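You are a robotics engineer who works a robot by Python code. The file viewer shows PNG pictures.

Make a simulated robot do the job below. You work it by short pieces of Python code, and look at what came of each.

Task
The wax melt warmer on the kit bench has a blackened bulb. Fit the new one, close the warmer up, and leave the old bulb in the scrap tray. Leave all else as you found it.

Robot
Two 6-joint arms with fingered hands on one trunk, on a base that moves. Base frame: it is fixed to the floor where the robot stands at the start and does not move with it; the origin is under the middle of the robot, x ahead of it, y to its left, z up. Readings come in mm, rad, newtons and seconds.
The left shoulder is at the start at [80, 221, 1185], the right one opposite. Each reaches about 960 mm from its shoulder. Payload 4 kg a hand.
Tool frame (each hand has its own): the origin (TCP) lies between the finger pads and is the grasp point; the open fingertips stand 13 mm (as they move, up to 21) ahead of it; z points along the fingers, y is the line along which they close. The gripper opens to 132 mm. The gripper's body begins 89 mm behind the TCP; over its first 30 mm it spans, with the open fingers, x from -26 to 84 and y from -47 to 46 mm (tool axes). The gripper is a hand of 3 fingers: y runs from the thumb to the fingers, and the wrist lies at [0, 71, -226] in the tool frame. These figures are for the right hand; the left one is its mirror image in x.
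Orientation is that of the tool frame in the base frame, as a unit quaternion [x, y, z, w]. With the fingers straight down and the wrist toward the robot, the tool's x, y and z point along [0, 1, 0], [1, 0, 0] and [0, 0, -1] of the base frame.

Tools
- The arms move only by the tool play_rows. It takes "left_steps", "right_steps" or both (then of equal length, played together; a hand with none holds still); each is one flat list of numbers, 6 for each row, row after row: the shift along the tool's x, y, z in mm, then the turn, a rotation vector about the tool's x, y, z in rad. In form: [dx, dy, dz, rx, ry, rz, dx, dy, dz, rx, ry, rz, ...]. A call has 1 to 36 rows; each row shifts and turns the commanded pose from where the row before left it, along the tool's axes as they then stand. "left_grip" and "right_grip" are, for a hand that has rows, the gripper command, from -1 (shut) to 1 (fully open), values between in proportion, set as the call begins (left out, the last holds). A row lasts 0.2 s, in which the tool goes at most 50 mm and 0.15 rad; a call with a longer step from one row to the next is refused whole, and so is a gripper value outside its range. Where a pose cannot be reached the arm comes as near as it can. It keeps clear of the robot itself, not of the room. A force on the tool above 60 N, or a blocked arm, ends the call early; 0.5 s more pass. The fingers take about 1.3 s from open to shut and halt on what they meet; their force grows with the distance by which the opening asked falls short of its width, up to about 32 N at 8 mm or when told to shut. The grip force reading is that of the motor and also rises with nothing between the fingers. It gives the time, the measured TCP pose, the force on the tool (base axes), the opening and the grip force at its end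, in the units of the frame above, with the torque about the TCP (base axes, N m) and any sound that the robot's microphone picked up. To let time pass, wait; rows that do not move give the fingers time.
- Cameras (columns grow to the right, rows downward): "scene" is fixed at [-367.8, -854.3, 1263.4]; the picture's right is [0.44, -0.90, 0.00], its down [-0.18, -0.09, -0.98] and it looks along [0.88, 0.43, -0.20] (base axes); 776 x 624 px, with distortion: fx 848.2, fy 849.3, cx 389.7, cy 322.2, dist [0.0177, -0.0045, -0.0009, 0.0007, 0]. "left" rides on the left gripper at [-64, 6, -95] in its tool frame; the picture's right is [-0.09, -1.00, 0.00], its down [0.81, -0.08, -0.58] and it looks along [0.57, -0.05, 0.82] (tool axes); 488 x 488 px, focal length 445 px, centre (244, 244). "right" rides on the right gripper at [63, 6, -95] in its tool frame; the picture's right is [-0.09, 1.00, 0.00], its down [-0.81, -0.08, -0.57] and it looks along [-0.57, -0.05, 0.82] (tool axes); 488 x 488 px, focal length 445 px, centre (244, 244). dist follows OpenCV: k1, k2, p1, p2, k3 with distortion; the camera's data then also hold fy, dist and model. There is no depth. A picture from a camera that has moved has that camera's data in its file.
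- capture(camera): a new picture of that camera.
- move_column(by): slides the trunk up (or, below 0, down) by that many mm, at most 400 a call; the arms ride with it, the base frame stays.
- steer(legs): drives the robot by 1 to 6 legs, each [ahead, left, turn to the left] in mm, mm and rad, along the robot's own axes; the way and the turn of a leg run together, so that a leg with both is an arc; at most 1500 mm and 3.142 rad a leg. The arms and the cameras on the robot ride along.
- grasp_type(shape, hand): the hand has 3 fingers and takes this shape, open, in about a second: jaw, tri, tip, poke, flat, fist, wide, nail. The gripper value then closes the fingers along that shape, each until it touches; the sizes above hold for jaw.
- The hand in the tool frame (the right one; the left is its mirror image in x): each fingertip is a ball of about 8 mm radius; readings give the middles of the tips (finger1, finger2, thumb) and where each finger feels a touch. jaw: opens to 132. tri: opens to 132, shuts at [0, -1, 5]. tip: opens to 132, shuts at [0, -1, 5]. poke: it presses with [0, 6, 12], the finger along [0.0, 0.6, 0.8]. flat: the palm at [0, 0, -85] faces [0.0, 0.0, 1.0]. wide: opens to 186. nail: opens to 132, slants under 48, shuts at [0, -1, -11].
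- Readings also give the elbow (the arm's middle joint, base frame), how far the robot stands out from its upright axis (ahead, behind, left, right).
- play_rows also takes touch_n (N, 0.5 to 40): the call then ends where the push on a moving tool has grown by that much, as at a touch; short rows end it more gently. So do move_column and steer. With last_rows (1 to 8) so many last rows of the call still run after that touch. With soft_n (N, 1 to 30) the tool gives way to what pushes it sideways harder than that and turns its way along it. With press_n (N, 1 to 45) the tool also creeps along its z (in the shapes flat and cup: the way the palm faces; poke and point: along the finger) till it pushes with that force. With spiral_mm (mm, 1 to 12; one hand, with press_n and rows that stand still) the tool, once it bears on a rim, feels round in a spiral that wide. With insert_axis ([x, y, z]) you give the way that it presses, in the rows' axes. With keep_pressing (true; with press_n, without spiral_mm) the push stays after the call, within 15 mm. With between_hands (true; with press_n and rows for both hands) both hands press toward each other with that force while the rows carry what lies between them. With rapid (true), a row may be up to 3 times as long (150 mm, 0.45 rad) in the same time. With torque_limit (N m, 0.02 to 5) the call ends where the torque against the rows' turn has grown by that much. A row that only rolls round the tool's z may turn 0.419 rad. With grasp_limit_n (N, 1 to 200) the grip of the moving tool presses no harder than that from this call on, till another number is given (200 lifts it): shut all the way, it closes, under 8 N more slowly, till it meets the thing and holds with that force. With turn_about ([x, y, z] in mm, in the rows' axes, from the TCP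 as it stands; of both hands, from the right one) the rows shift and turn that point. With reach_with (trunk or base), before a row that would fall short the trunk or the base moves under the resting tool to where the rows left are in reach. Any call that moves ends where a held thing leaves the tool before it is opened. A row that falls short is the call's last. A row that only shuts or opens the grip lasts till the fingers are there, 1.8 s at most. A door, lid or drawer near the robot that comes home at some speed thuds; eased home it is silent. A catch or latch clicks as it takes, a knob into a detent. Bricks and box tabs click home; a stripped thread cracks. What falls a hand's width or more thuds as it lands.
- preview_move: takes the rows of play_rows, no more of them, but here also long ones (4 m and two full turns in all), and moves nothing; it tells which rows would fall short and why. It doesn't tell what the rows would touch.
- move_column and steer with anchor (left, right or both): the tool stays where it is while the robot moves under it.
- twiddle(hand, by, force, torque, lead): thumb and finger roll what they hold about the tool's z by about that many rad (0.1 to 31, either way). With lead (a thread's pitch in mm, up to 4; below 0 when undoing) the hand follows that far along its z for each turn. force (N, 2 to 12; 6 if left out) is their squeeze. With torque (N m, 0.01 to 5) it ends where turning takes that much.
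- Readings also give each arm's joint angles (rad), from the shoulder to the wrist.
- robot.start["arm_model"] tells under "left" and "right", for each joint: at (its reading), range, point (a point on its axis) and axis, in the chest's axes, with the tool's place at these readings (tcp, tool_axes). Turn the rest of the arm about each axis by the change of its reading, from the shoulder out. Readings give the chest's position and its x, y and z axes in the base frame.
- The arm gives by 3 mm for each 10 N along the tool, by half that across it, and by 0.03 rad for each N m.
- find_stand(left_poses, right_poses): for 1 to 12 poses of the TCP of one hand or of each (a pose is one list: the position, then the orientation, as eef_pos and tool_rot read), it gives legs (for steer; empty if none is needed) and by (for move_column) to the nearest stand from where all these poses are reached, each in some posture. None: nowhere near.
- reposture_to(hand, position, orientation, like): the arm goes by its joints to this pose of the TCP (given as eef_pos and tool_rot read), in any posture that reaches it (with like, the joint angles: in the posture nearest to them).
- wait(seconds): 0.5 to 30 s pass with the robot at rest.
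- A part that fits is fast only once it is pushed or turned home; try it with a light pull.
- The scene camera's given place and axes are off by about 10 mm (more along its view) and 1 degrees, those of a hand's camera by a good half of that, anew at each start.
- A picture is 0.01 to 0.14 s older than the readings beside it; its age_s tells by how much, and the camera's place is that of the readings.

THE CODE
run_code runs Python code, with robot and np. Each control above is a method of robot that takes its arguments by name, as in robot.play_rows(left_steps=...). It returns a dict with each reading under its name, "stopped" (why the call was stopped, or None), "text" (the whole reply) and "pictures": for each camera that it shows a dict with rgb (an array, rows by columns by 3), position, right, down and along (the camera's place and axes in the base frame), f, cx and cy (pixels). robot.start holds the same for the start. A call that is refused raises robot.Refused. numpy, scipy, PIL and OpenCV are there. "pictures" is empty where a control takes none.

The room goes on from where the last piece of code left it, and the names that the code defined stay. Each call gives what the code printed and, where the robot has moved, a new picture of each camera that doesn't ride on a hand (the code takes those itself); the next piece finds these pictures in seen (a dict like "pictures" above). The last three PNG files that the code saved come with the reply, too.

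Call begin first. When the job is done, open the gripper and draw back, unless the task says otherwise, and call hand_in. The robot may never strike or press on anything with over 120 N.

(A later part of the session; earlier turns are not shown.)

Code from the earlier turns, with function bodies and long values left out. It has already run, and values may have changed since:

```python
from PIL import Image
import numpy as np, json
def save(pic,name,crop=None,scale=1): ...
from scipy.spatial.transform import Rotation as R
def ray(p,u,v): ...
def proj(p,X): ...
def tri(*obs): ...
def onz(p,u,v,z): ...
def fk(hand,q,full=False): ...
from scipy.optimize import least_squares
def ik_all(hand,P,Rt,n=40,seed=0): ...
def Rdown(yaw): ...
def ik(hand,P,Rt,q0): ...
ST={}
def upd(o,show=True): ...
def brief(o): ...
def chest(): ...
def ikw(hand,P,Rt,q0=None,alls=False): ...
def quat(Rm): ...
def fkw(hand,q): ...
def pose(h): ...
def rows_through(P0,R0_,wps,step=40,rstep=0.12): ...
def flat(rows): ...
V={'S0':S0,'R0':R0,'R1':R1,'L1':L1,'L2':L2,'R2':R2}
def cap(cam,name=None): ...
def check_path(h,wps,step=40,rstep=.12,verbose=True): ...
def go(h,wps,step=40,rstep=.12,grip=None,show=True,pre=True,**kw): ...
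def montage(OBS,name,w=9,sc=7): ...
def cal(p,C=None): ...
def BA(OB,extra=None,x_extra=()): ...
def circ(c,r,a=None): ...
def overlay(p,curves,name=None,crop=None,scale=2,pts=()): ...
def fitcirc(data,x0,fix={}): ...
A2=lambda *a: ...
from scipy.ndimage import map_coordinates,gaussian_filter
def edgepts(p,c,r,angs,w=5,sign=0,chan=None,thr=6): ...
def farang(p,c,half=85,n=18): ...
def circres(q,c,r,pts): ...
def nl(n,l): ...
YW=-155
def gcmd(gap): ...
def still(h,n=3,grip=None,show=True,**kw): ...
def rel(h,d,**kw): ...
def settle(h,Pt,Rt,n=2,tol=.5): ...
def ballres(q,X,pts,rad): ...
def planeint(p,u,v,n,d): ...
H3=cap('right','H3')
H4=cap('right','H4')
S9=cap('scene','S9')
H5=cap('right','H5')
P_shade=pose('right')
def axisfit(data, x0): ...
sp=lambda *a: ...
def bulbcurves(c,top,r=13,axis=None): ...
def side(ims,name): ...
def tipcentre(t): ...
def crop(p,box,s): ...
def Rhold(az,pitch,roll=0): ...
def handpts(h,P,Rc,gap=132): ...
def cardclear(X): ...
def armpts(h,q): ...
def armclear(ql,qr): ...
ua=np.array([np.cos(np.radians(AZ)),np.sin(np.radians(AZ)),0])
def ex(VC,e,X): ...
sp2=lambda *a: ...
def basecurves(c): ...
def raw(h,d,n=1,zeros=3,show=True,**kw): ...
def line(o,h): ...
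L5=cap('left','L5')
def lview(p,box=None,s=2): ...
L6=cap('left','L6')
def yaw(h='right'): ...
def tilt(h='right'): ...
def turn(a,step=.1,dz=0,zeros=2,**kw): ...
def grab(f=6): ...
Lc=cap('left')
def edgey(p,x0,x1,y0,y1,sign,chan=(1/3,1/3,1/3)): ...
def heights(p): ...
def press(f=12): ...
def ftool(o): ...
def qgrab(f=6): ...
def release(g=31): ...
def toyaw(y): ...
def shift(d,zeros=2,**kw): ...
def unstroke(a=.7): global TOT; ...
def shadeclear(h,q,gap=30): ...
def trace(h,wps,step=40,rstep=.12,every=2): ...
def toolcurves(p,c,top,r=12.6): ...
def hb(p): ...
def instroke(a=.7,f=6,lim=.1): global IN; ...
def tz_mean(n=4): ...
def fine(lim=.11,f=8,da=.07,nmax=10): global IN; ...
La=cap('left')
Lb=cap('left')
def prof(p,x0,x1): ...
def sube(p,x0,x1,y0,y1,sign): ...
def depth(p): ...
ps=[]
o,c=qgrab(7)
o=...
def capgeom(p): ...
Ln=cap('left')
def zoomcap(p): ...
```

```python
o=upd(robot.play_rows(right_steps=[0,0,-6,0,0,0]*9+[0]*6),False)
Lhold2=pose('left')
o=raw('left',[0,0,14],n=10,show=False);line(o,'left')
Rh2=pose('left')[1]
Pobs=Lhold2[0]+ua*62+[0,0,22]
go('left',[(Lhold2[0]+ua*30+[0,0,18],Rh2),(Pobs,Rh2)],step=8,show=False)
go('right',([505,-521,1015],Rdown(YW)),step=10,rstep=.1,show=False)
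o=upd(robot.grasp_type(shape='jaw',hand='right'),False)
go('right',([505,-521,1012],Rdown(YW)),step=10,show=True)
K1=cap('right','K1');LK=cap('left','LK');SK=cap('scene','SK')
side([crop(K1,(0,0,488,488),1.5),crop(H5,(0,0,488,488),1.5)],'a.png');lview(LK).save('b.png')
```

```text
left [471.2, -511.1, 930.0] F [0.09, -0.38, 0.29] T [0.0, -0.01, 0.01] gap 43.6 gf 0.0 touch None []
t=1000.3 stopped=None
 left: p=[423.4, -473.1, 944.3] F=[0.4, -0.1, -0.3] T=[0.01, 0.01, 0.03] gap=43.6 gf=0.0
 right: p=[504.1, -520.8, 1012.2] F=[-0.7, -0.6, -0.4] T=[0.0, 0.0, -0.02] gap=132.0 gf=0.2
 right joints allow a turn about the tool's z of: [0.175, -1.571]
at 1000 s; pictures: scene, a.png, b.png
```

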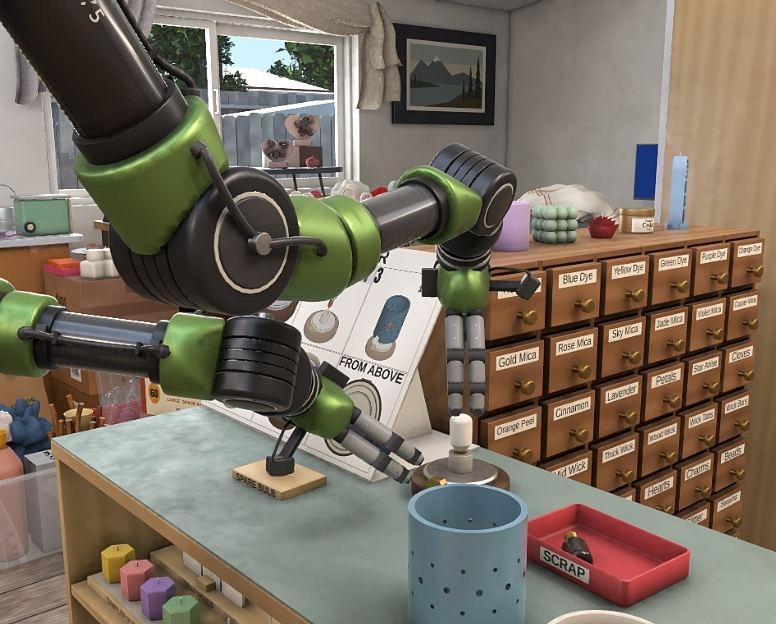

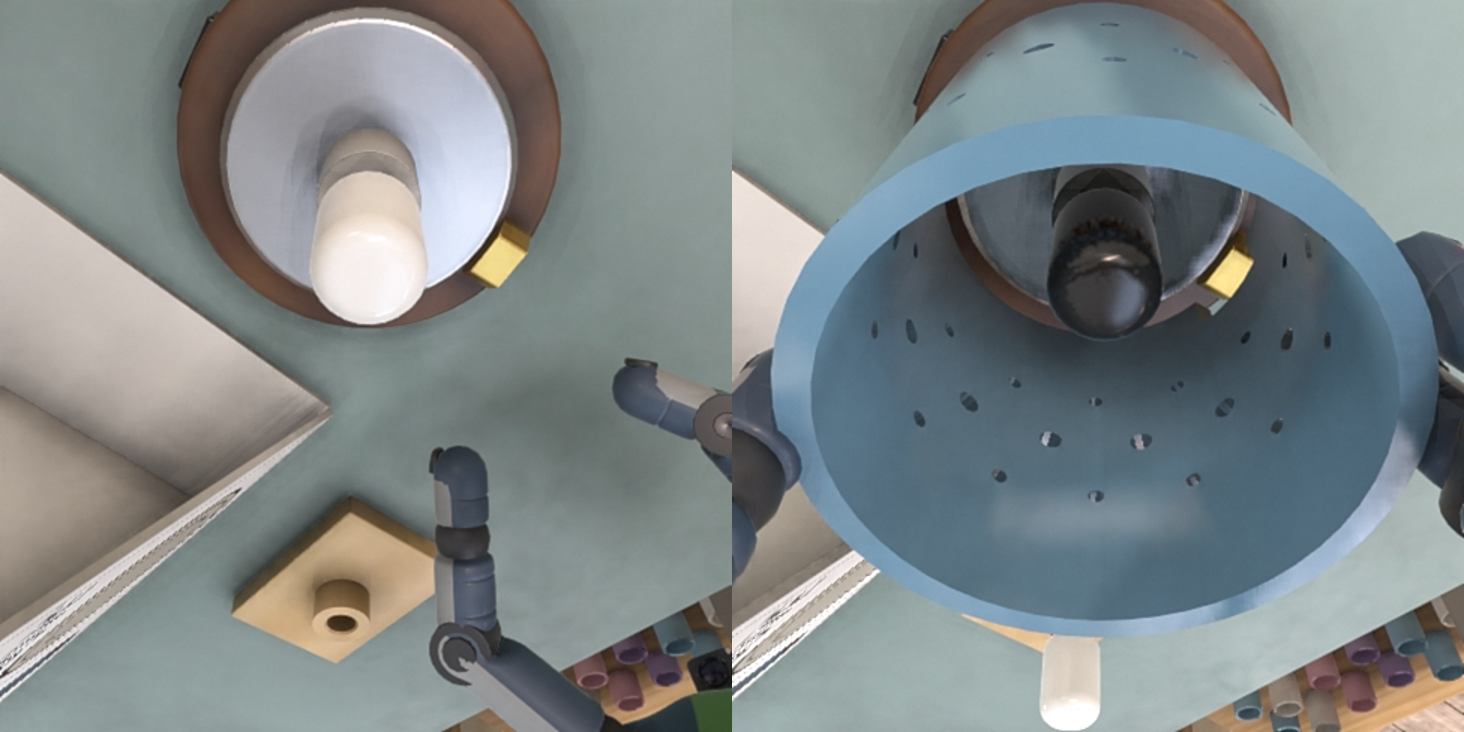

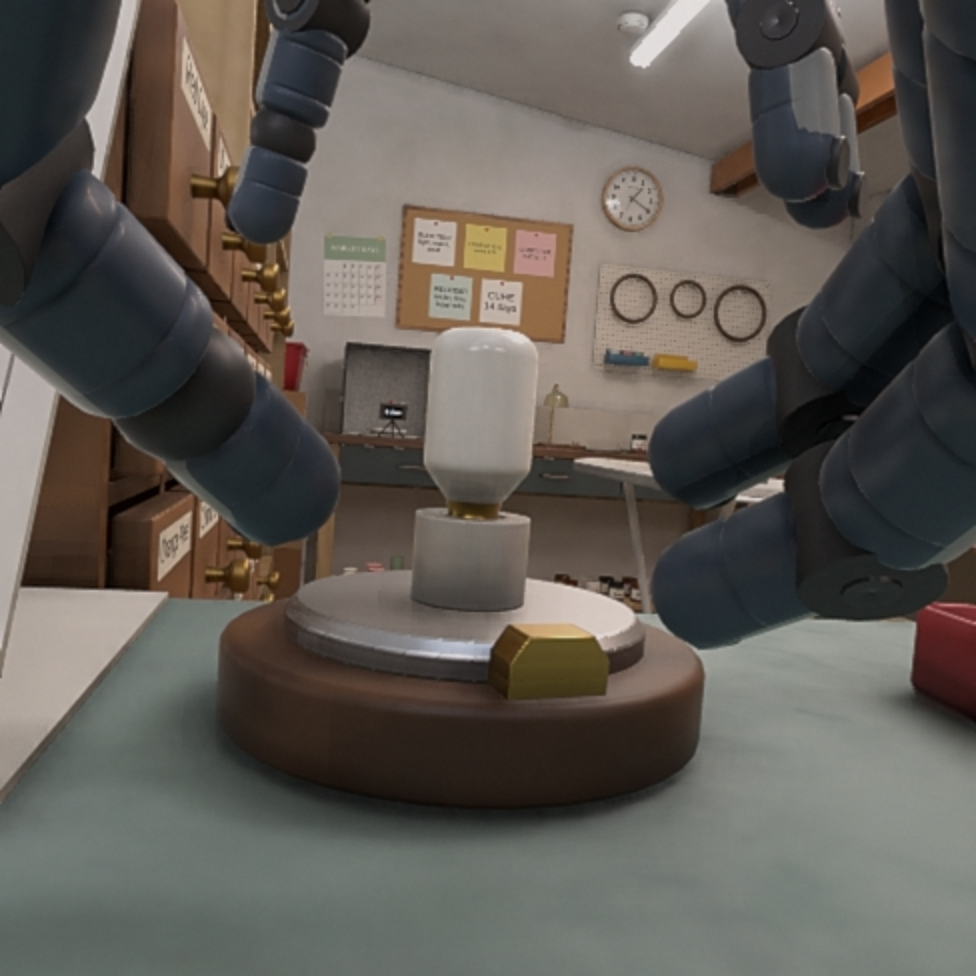

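```python
side([crop(K1,(290,130,370,210),8),crop(H5,(290,140,370,220),8)],'a.png')
side([crop(K1,(110,0,170,80),8),crop(H5,(110,0,170,80),8)],'b.png')
```

```text
at 1000 s; pictures: a.png, b.png
```

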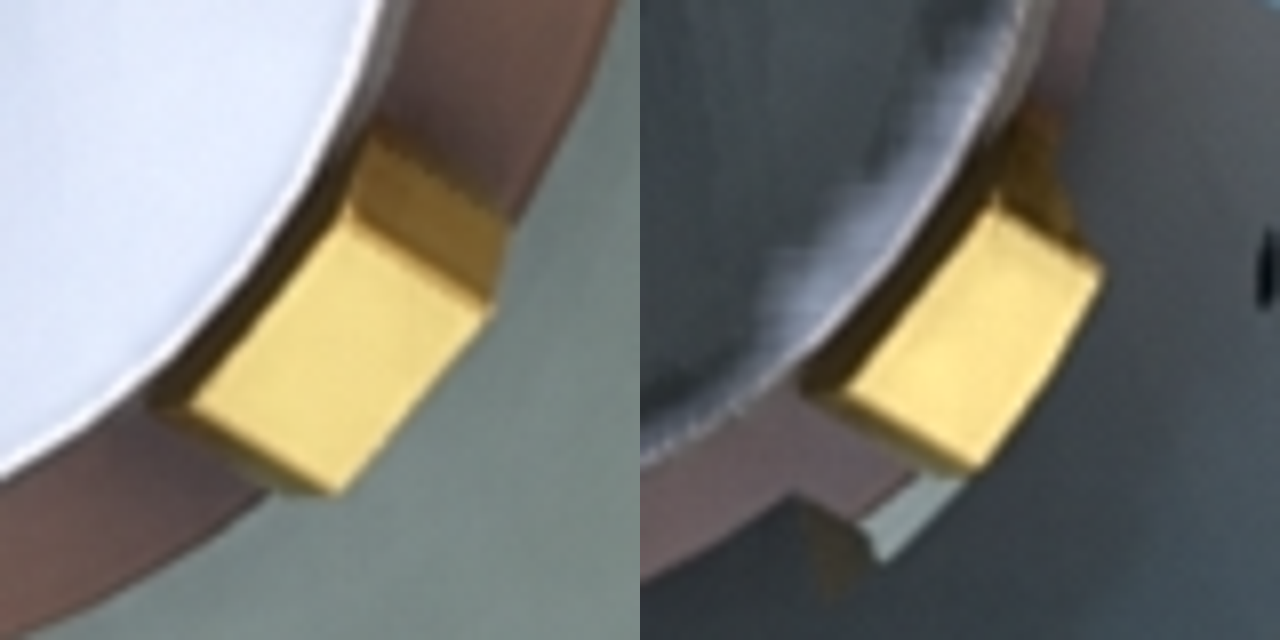

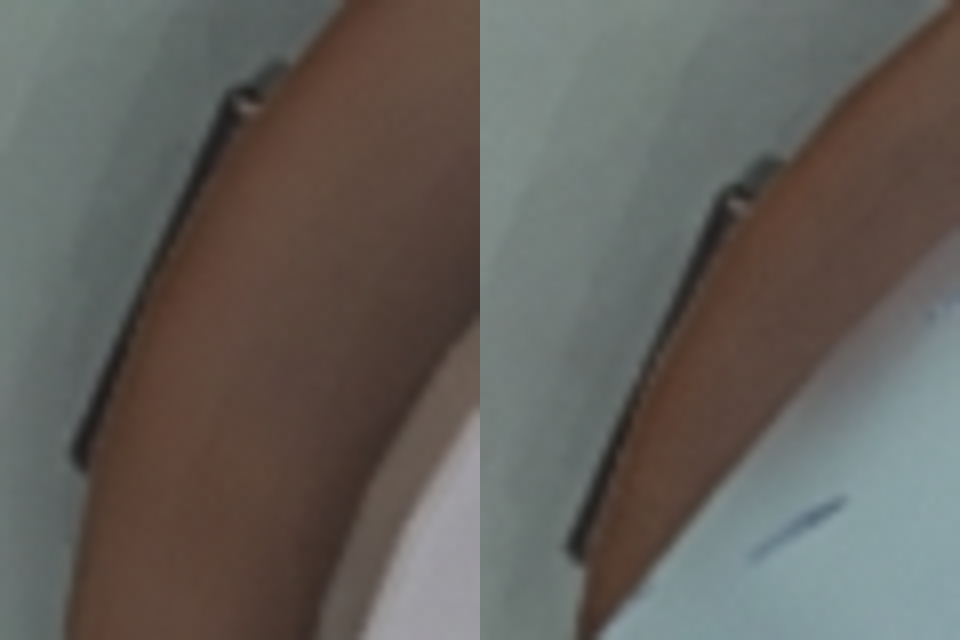

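```python
def basepose(p,key,plate):
    q=cal(p);k=np.mean([onz(q,*u,914.7) for u in key],0);b=np.mean([onz(q,*u,896) for u in plate],0)
    d=(k-b)[:2];L=np.linalg.norm(d);return (b[:2]+d*58.5/(58.5+43.7)).round(1),round(float(np.degrees(np.arctan2(d[1],d[0]))),1),round(L,1)
print(basepose(K1,[(333.4,155.6),(313.75,181.0)],[(139,11.25),(119,57.5)]),K1['tool'][0])
print(basepose(H5,[(334.4,165.4),(315.6,189.5)],[(140.25,24),(120.75,69)]),H5['tool'][0])
Ps=P_shade[0]
go('right',[([505,-521,1050],Rdown(YW)),([420,-630,1050],None),([Ps[0],Ps[1],1030],None)],step=25,grip=gcmd(122),show=False)
go('right',([Ps[0],Ps[1],1000],Rdown(YW)),step=8,show=False)
go('right',(Ps,P_shade[1]),step=4,touch_n=3,pre=False)
K2=cap('right','K2');side([crop(K2,(0,0,488,488),1.5),crop(H3,(0,0,488,488),1.5)],'a.png')
```

```text
(array([ 504.2, -522.3]), 168.3, np.float64(101.2)) [ 504.1 -520.8 1012.2]
(array([ 502.8, -514.8]), 168.6, np.float64(102.0)) [ 502.6 -517.8 1011.7]
t=1006.2 stopped=stopped in row 3 (right hand): the force on the tool changed by as much as was asked; the commanded pose now lies on the row's line, as far along as the tool got
 left: p=[423.0, -473.0, 944.8] F=[-0.2, -0.1, -0.3] T=[0.01, 0.06, 0.01] gap=43.6 gf=0.1
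 right: p=[252.9, -629.7, 997.9] F=[-1.4, -0.5, 0.8] T=[0.05, -0.06, 0.03] gap=122.1 gf=0.0
 right_touch: [None, None, [-2.9, -71.2, 11.5]]
 right joints allow a turn about the tool's z of: [0.524, -0.698]
 stopped in row 3 (right hand): the force on the tool changed by as much as was asked; the commanded pose now lies on the row's line, as far along as the tool got
at 1006 s; pictures: scene, a.png
```

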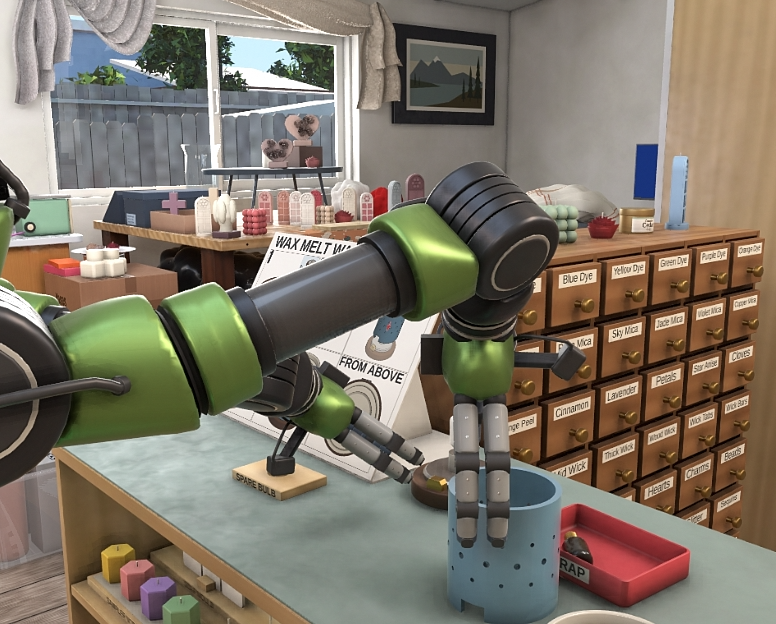

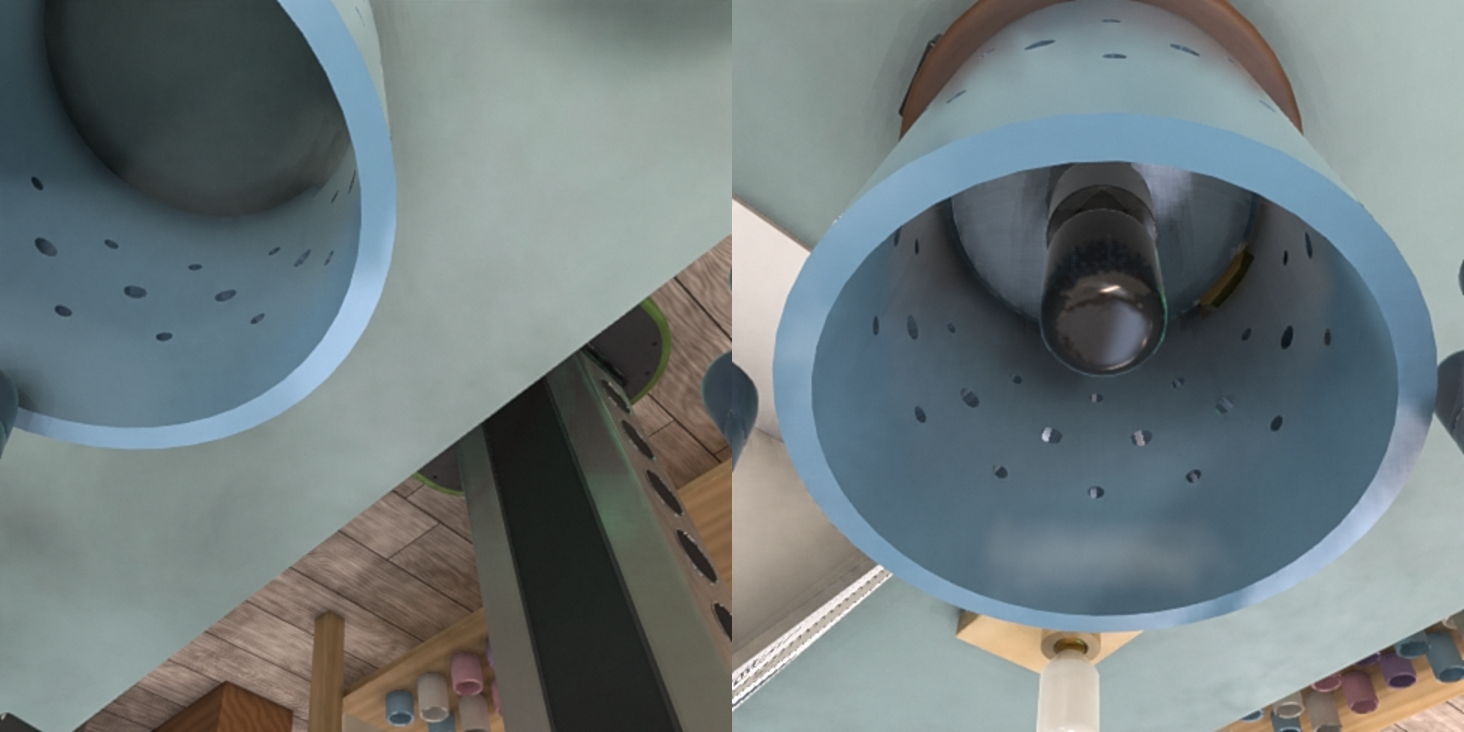

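```python
print([ (k,v) for k,v in ST.items() if k!='arm_model' and not any(k==h+'_'+e for h in('left','right') for e in('eef_pos','tool_rot','ft_force','torque','finger_gap','finger_force','shape','fingertips','joint angles','elbow')) and not k.startswith('stopped in')])
o=raw('right',[0,0,50],n=10,zeros=2)
print([l for l in o['text'].split('\n') if not l.startswith(('left_','right_'))])
x,res=fitcirc([(K2,np.array([(397,205),(370,310),(260,422),(135,449),(30,435),(335,35)])/1.5)],[300,-630,987,49.5],{2:987,3:49.5});print(x,res.round(1))
go('right',([x[0],x[1],1050],Rdown(YW)),step=15)
K3=cap('right','K3');SK3=cap('scene','SK3');save(K3,'a.png',scale=2)
side([crop(SK,(380,430,720,624),2.2),crop(SK3,(380,430,720,624),2.2)],'b.png')
```

```text
[('stopped', "stopped in row 3 (right hand): the force on the tool changed by as much as was asked; the commanded pose now lies on the row's line, as far along as the tool got"), ('clock', 1006.2), ('trunk travel left (down, up)', [-786.0, 54.0]), ('robot x, y, heading', [-92.4, -204.7, -0.384]), ('stands out', [608.0, 290.0, 321.0, 377.0]), ('chest position', [-90.4, -205.8, 1533.4]), ('chest axes', [[0.9252, -0.3794, -0.002], [0.3794, 0.9252, 0.0008], [0.0016, -0.0015, 1.0]]), ("right joints allow a turn about the tool's z of", [0.524, -0.698]), ("left joints allow a turn about the tool's z of", [1.92, -3.84]), ('left_mean force', [0.09, -0.38, 0.29]), ('right_mean force', [-0.03, -0.2, -0.16]), ('right_touch', [None, None, [-2.9, -71.2, 11.5]]), ('fingers rolled', -3.002), ('strokes', 6), ('left_touch', [[-15.6, 29.7, 14.3], None, [-4.7, -32.9, 15.2]]), ('left_still pressing with', 17)]
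t=1008.7 stopped=None
 left: p=[422.6, -472.8, 944.9] F=[0.5, -0.2, 0.4] T=[0.0, 0.02, -0.02] gap=43.6 gf=0.1
 right: p=[253.1, -630.0, 1046.0] F=[0.0, -0.1, 0.0] T=[0.02, -0.02, 0.02] gap=122.2 gf=0.2
 left_mean force: [-0.1, 0.05, 0.07]
 right_mean force: [0.29, -0.21, 0.04]
 right joints allow a turn about the tool's z of: [0.524, -0.524]
['clock: 1008.7', "right joints allow a turn about the tool's z of: [0.524, -0.524]", 'trunk travel left (down, up): [-786.0, 54.0]', 'robot x, y, heading: [-92.4, -204.7, -0.384]', 'stands out: [608.0, 290.0, 321.0, 373.0]', 'chest position: [-90.7, -205.7, 1533.4]', 'chest axes: [[0.9252, -0.3794, -0.0018], [0.3794, 0.9252, 0.0008], [0.0014, -0.0014, 1.0]]']
[ 305.829 -639.345  987.      49.5  ] [ 3.9 -1.4 -1.8 -0.6  1.8 -1.7]
t=1010.1 stopped=None
 left: p=[422.7, -472.8, 944.8] F=[-0.1, 0.1, 0.0] T=[-0.01, -0.03, 0.03] gap=43.6 gf=0.1
 right: p=[305.0, -639.1, 1050.2] F=[-1.0, -0.1, -0.1] T=[0.01, 0.01, 0.02] gap=122.2 gf=0.1
 right joints allow a turn about the tool's z of: [0.524, -0.698]
at 1010 s; pictures: scene, a.png, b.png
```

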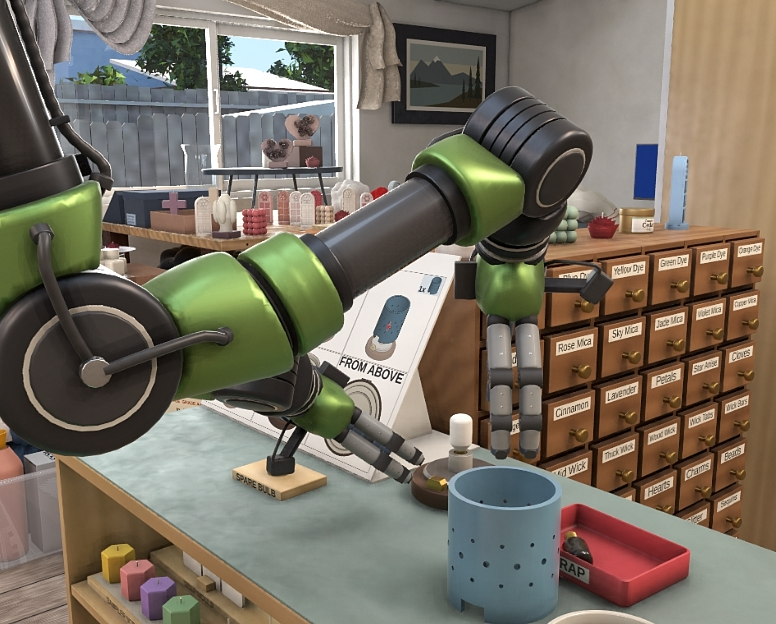

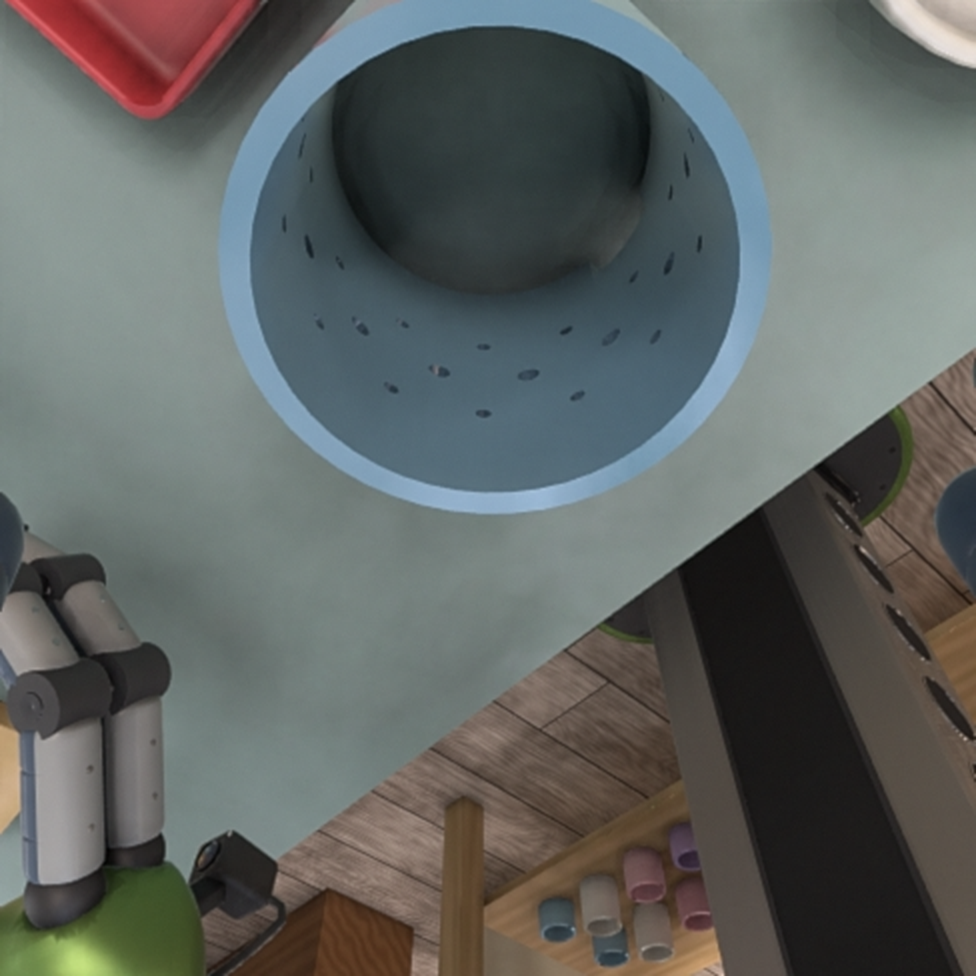

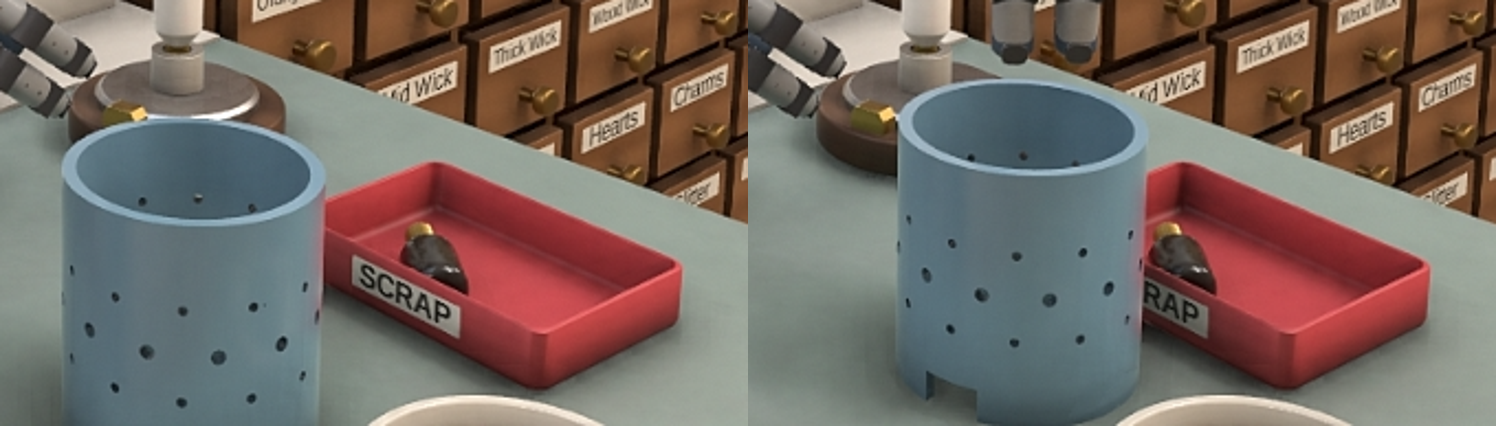

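```python
# fixed camera-in-tool, averaged over many pictures
Ts=[(p['tool'][1].T@(cal(p)['position']-p['tool'][0]),p['tool'][1].T@np.stack([cal(p)[k] for k in('right','down','along')],1)) for p in V.values() if p['cam']=='right' and 'tool' in p]
CT=(np.mean([t[0] for t in Ts],0),R.from_matrix([t[1] for t in Ts]).mean().as_matrix());print(CT[0],np.std([t[0] for t in Ts],0))
def intool(p):
    q=dict(p);q['position']=CT[0];q['right'],q['down'],q['along']=CT[1].T;return q
def rimfit(p,z0,c0=(0,0),r=49.5,chan=(-1,0,1),w=14,fixz=False):
    q=intool(p);g=gaussian_filter(p['rgb'].astype(float)@np.array(chan,float),.7);x=np.array([*c0,z0],float)
    for ww in (w,5,3):
        pts=[]
        for a in np.radians(np.linspace(95,265,40)):
            a_=np.array([a,a+.01]);u0,u1=proj(q,circ(x,r,a_));u2=proj(q,circ(x,r+1,a_[:1]))[0]
            t=(u1-u0)/np.linalg.norm(u1-u0);n=np.array([t[1],-t[0]]);n*=np.sign(n@(u2-u0))
            s=np.arange(-ww,ww,.2);pp=u0+s[:,None]*n
            if pp.min()<2 or pp.max()>486: continue
            d=-np.gradient(map_coordinates(g,[pp[:,1]-.5,pp[:,0]-.5],order=1),s);i=np.argmax(d)
            if d[i]>6: pts.append(pp[i])
        pts=np.array(pts)
        f=lambda y:circres(q,np.r_[y[:2],z0 if fixz else y[2]],r,pts)
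        o=least_squares(f,x,loss='soft_l1',f_scale=.5,diff_step=None,x_scale=1);x=o.x
        if fixz: x[2]=z0
    return x.round(2),len(pts),round(float(np.median(np.abs(o.fun))),2)
for n,z in (('H3',-13),('H4',-13),('H5',-13),('H8',-13),('K3',63)): print(n,rimfit(V[n],z))
go('right',([305.5,-639,1012],Rdown(YW)),step=8,show=False,pre=False,touch_n=3)
K4=cap('right','K4');print(ST['right_eef_pos'],rimfit(K4,25),rimfit(K4,ST['right_eef_pos'][2]-987,fixz=True));save(K4,'a.png')
```

```text
[ 68.535   5.408 -90.584] [0.735 0.84  0.671]
H3 (array([ -0.71,   0.14, -13.11]), 36, 0.19)
H4 (array([ -1.41,   0.02, -13.78]), 36, 0.14)
H5 (array([ -1.52,  -0.06, -13.56]), 36, 0.2)
H8 (array([ -1.84,   0.45, -13.76]), 40, 0.19)
K3 (array([ 4.11,  0.8 , 61.87]), 40, 0.03)
[305.8, -638.8, 1012.6] (array([ 3.16,  1.36, 25.43]), 40, 0.16) (array([ 2.95,  1.34, 25.6 ]), 40, 0.19)
at 1012 s; pictures: scene, a.png
```

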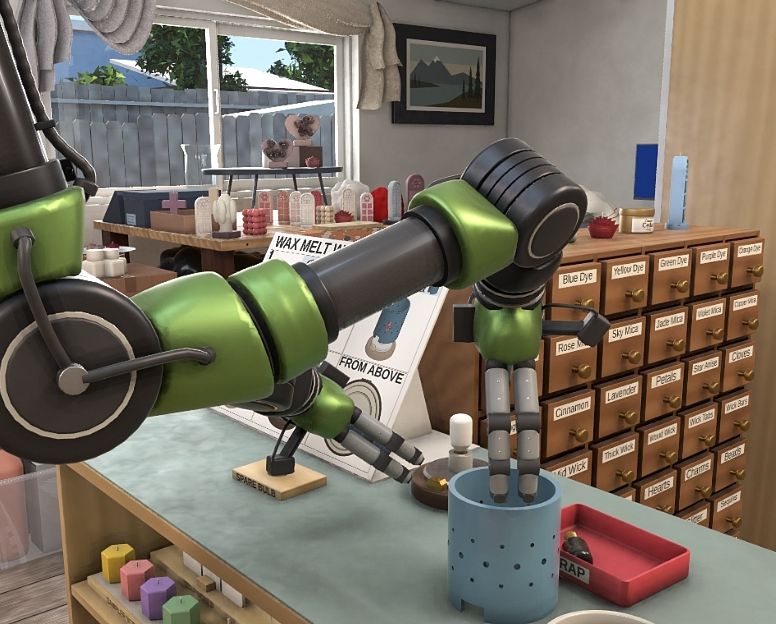

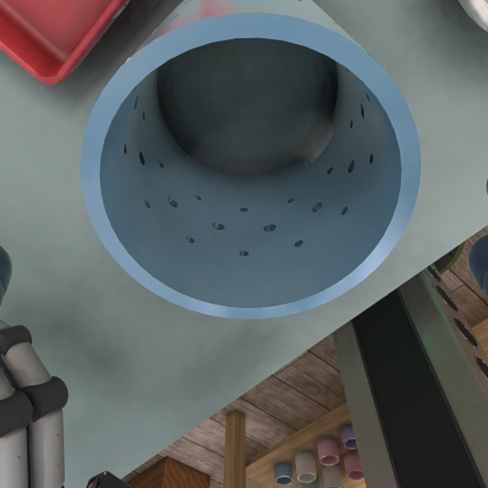

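```python
shift([4.0,1.3,0])
o=upd(robot.play_rows(right_steps=[0,0,39/12,0,0,0]*12+[0]*12,touch_n=3),False);line(o,'right');print(o['stopped'],tilt(),yaw())
K5=cap('right','K5');c=rimfit(K5,-13)[0];print(c)
d=c-np.array([-1.2,0.1,-13.5])
if np.linalg.norm(d)>.9 and np.linalg.norm(d)<6 and not o['stopped']:
    shift(d);K5=cap('right','K5');print(rimfit(K5,-13))
side([crop(K5,(0,0,488,488),1.5),crop(H4,(0,0,488,488),1.5)],'a.png')
```

```text
right [308.0, -643.0, 975.2] F [-0.4, 0.66, 0.52] T [0.02, -0.02, -0.03] gap 122.2 gf 0.0 touch None []
None [ 0.003 -0.002] -155.4082429577568
[ -1.4    0.97 -12.98]
(array([ -1.47,  -0.05, -13.98]), 36, 0.19)
at 1018 s; pictures: scene, a.png
```

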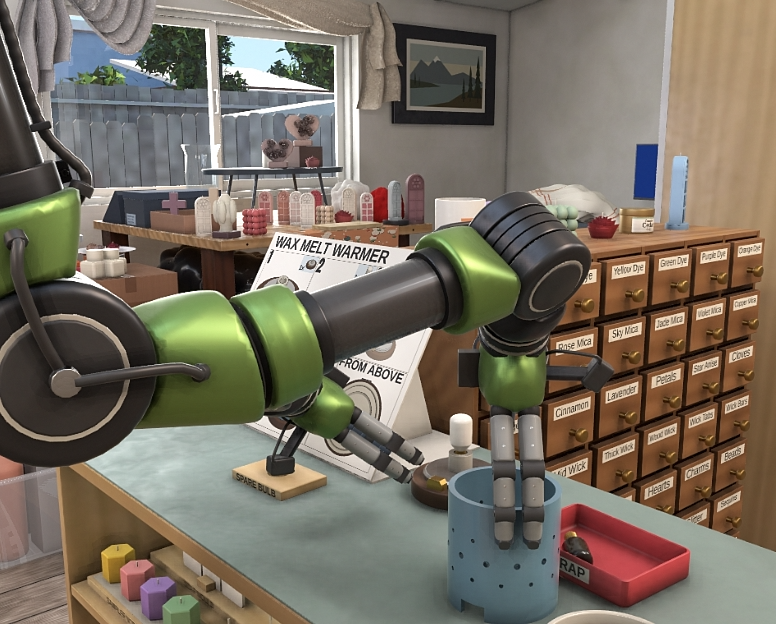

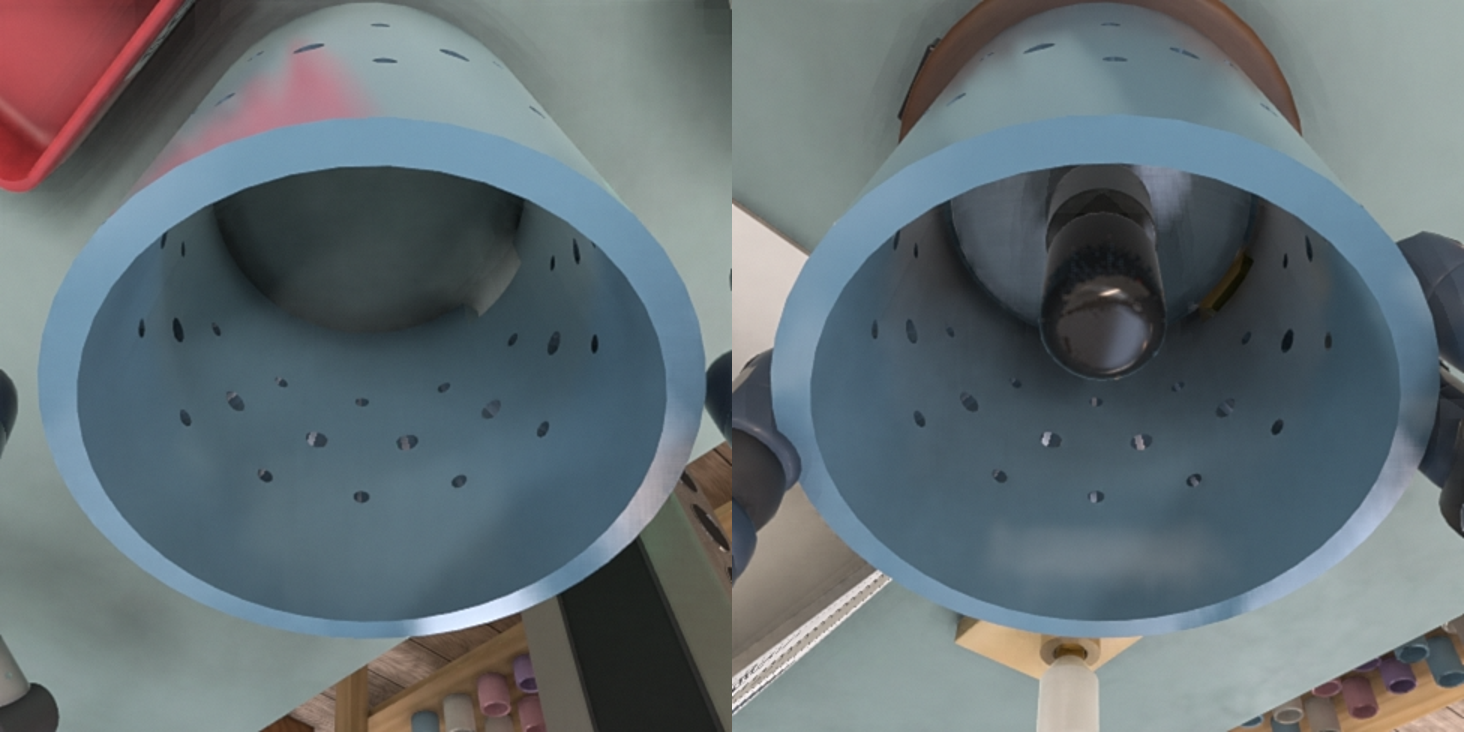

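```python
still('right',3,grip=gcmd(106),show=False)
still('right',1,grip=-1,grasp_limit_n=15,show=False);o=still('right',5,show=False);line(o,'right')
o=raw('right',[0,0,16],n=6,show=False);line(o,'right')
K6=cap('right','K6');print(rimfit(K6,-13))
P,_=pose('right')
TB=np.array([504.2,-524.3])
o=go('right',[([P[0],P[1],1105],Rdown(YW)),([430,-630,1105],None),([*TB,1105],None)],step=18);line(o,'right')
K7=cap('right','K7');L10=cap('left','L10');print(rimfit(K7,-13))
side([crop(K7,(0,0,488,488),1.5),lview(L10,s=1.5)],'a.png')
```

```text
right [306.0, -643.1, 974.4] F [-0.44, -0.41, -0.11] T [-0.04, 0.01, 0.0] gap 88.2 gf 14.9 touch [[9.0, 48.1, 4.0], [-10.3, 49.1, 4.5], [-0.8, -46.6, 3.7]] []
right [305.2, -644.4, 989.3] F [0.04, 0.0, -3.31] T [0.04, -0.05, 0.01] gap 88.3 gf 15.5 touch [[9.2, 47.9, 4.5], [-10.9, 48.7, 4.7], [-0.8, -47.2, 4.1]] []
(array([ -0.84,  -0.54, -14.02]), 36, 0.18)
t=1027.9 stopped=None
 left: p=[424.6, -471.8, 945.9] F=[-0.8, -0.1, 0.0] T=[-0.03, 0.07, 0.02] gap=43.6 gf=0.1
 right: p=[504.4, -522.3, 1105.5] F=[-0.2, 0.6, -2.7] T=[-0.02, -0.02, 0.01] gap=88.2 gf=15.1
 right_touch: [[9.7, 48.7, 5.4], [-10.9, 49.7, 4.7], [-0.5, -47.2, 3.6]]
 right joints allow a turn about the tool's z of: [0.175, -1.222]
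right [504.4, -522.3, 1105.5] F [-0.2, 0.6, -2.7] T [-0.02, -0.02, 0.01] gap 88.2 gf 15.1 touch [[9.7, 48.7, 5.4], [-10.9, 49.7, 4.7], [-0.5, -47.2, 3.6]] []
(array([ -0.58,  -0.58, -13.76]), 38, 0.19)
at 1028 s; pictures: scene, a.png
```

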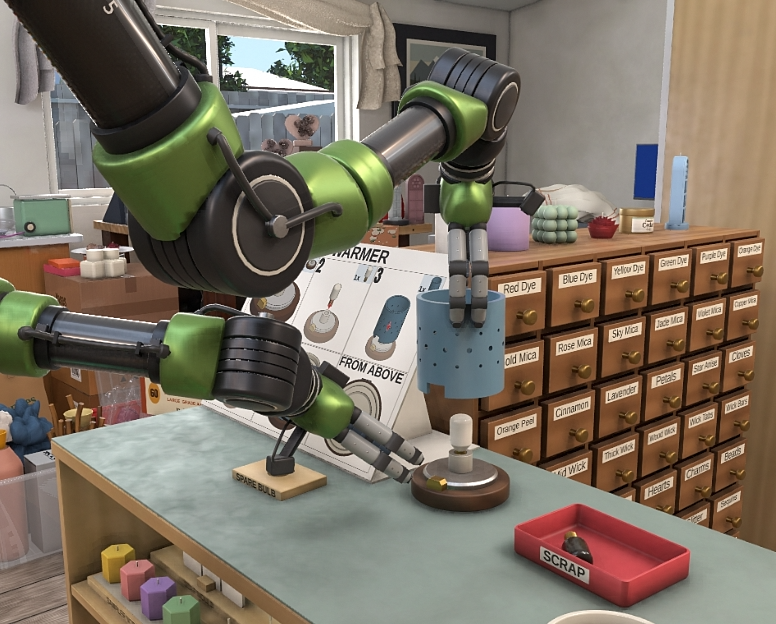

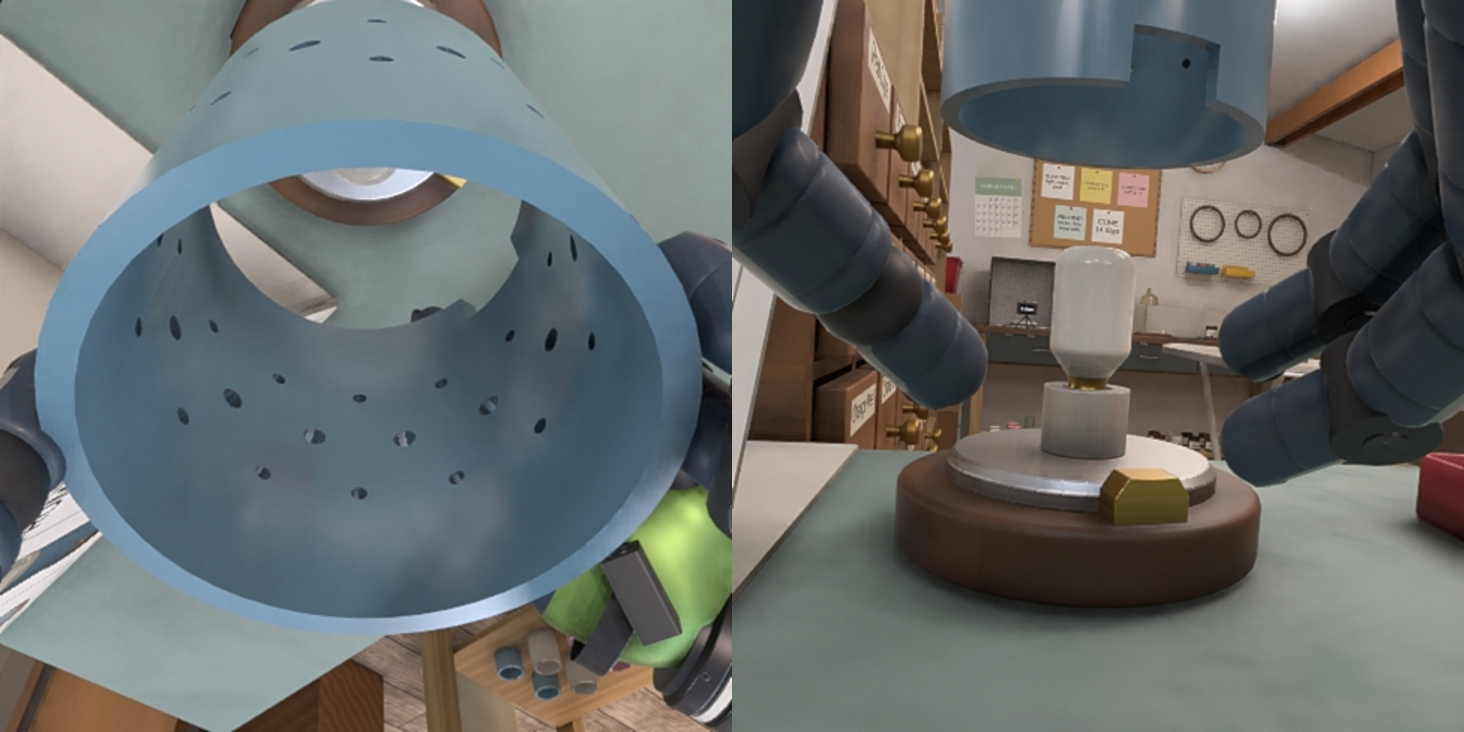

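```python
o=go('right',([504,-523,1014],Rdown(YW)),step=5,touch_n=2.5,pre=False);line(o,'right');print(tilt(),yaw())
K8=cap('right','K8');L11=cap('left','L11');S16=cap('scene','S16')
side([crop(K8,(100,0,400,260),2.4),crop(H5,(100,0,400,260),2.4)],'a.png')
lview(L11,(90,180,390,420),3.2).save('b.png')
side([crop(S16,(395,420,520,520),5.5),crop(S9,(389,420,514,520),5.5)],'c.png')
```

```text
t=1032.5 stopped=None
 left: p=[424.4, -472.0, 945.9] F=[-0.1, 0.2, -0.1] T=[-0.03, 0.02, 0.0] gap=43.6 gf=0.0
 right: p=[502.4, -522.4, 1016.8] F=[0.2, -0.8, -2.5] T=[0.04, 0.0, -0.04] gap=88.2 gf=14.9
 right_touch: [[8.3, 47.9, 5.4], [-11.0, 48.5, 5.2], [-1.6, -47.6, 4.1]]
 right joints allow a turn about the tool's z of: [0.175, -1.745]
right [502.4, -522.4, 1016.8] F [0.2, -0.8, -2.5] T [0.04, 0.0, -0.04] gap 88.2 gf 14.9 touch [[8.3, 47.9, 5.4], [-11.0, 48.5, 5.2], [-1.6, -47.6, 4.1]] []
[ 0. -0.] -154.9335989067141
at 1033 s; pictures: scene, a.png, b.png, c.png
```

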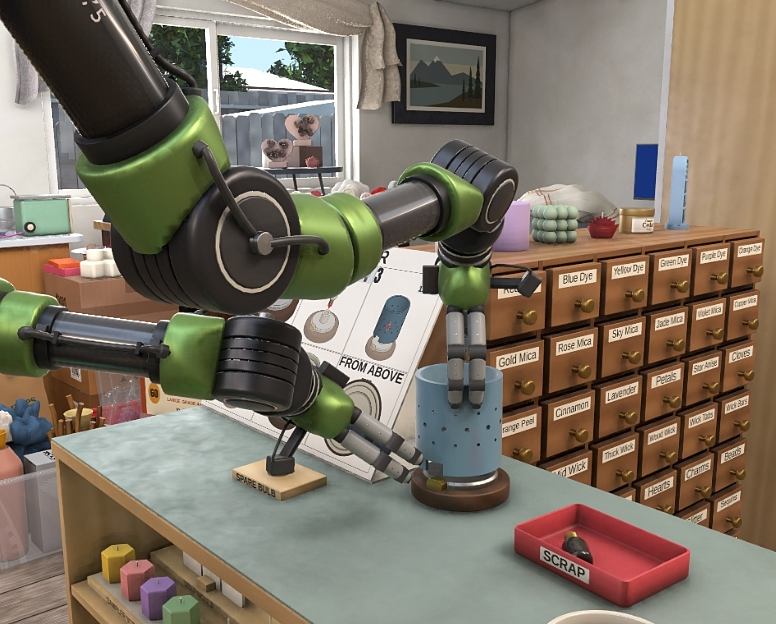

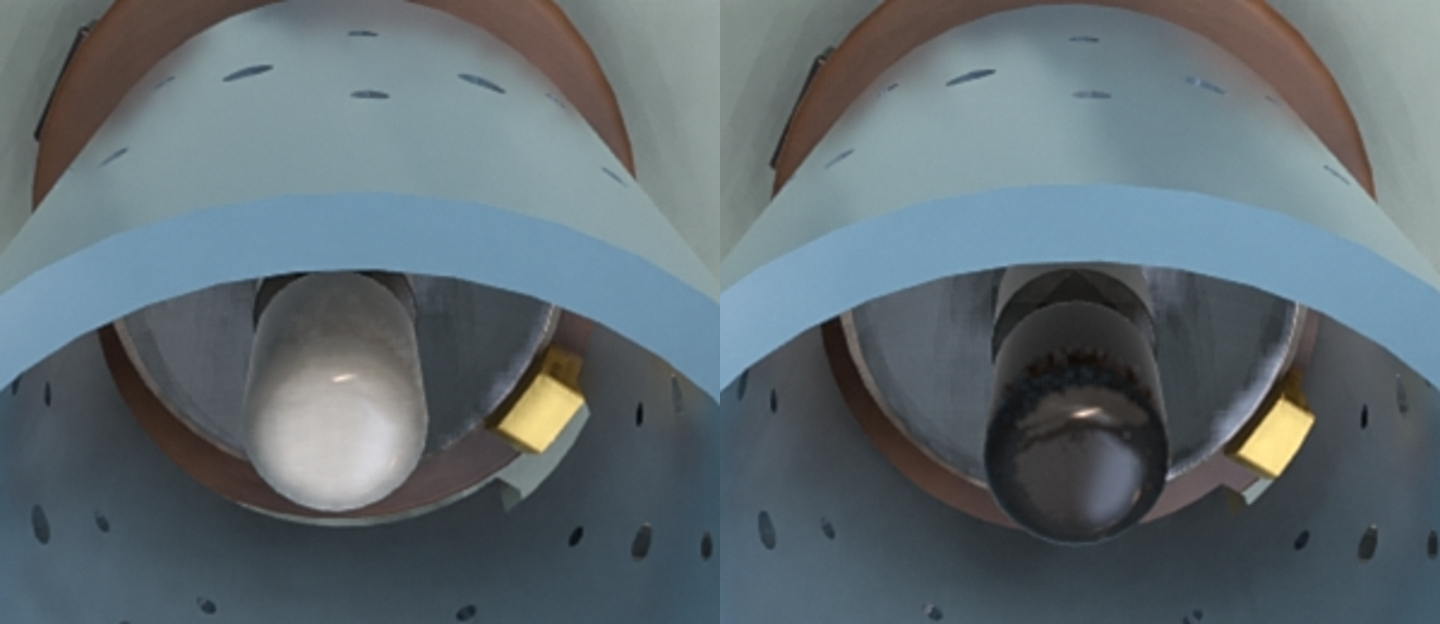

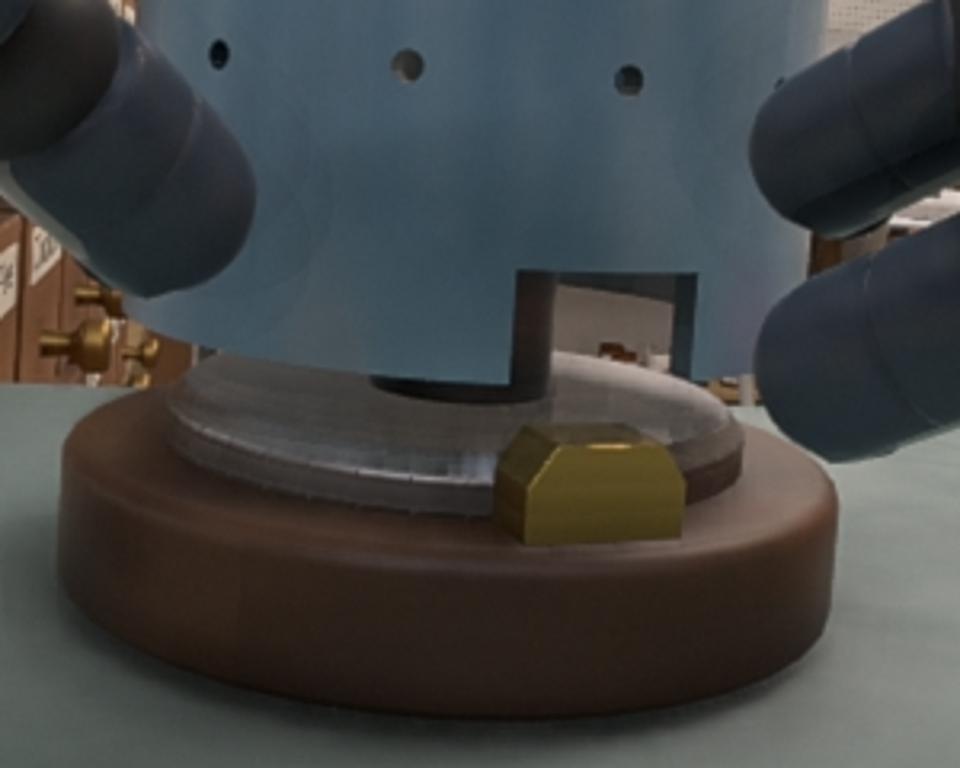

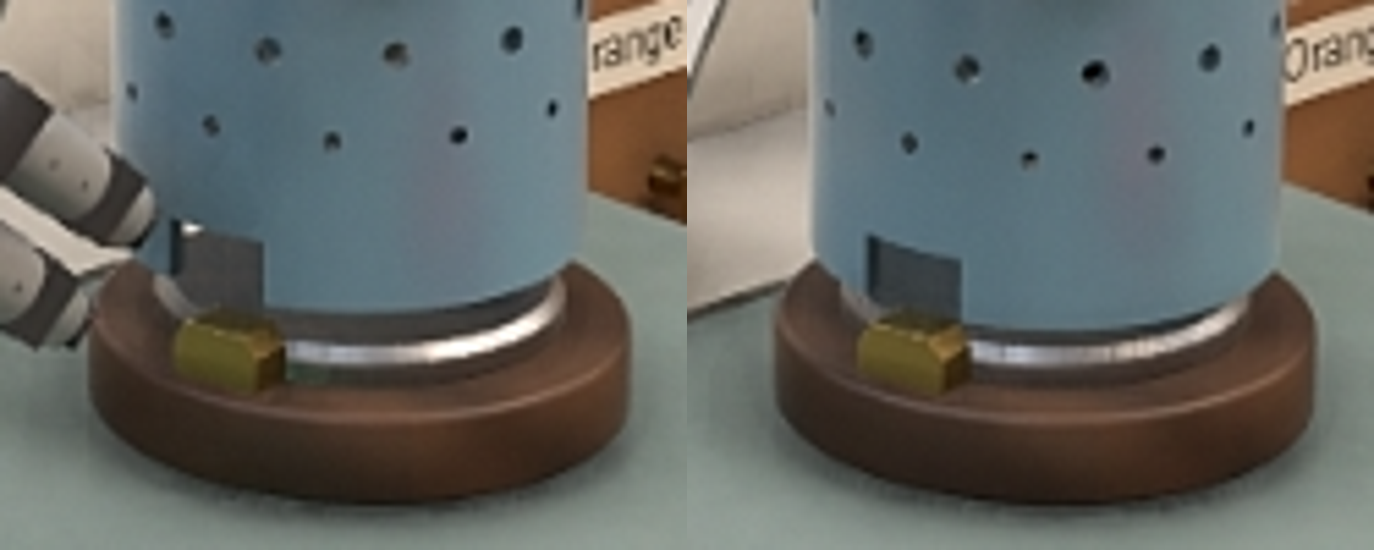

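```python
shift([2.2,-3.2,0]);o=shift([0,0,3],touch_n=2.5);line(o,'right');print(tilt(),yaw())
def look():
    global K8,L11,S16
    K8=cap('right','K8');L11=cap('left','L11');S16=cap('scene','S16')
    side([crop(K8,(100,0,400,260),2.4),crop(H5,(100,0,400,260),2.4)],'a.png')
    lview(L11,(90,180,390,420),3.2).save('b.png')
    side([crop(S16,(395,420,520,520),5.5),crop(S9,(389,420,514,520),5.5)],'c.png')
look()
```

```text
right [507.0, -523.1, 1011.2] F [-0.19, 0.11, -3.71] T [-0.03, -0.01, -0.02] gap 88.2 gf 14.4 touch [[8.9, 48.0, 5.0], [-11.3, 48.7, 4.5], [-1.2, -46.9, 3.8]] []
[-0.003 -0.001] -154.93355039201649
at 1035 s; pictures: scene, a.png, b.png, c.png
```

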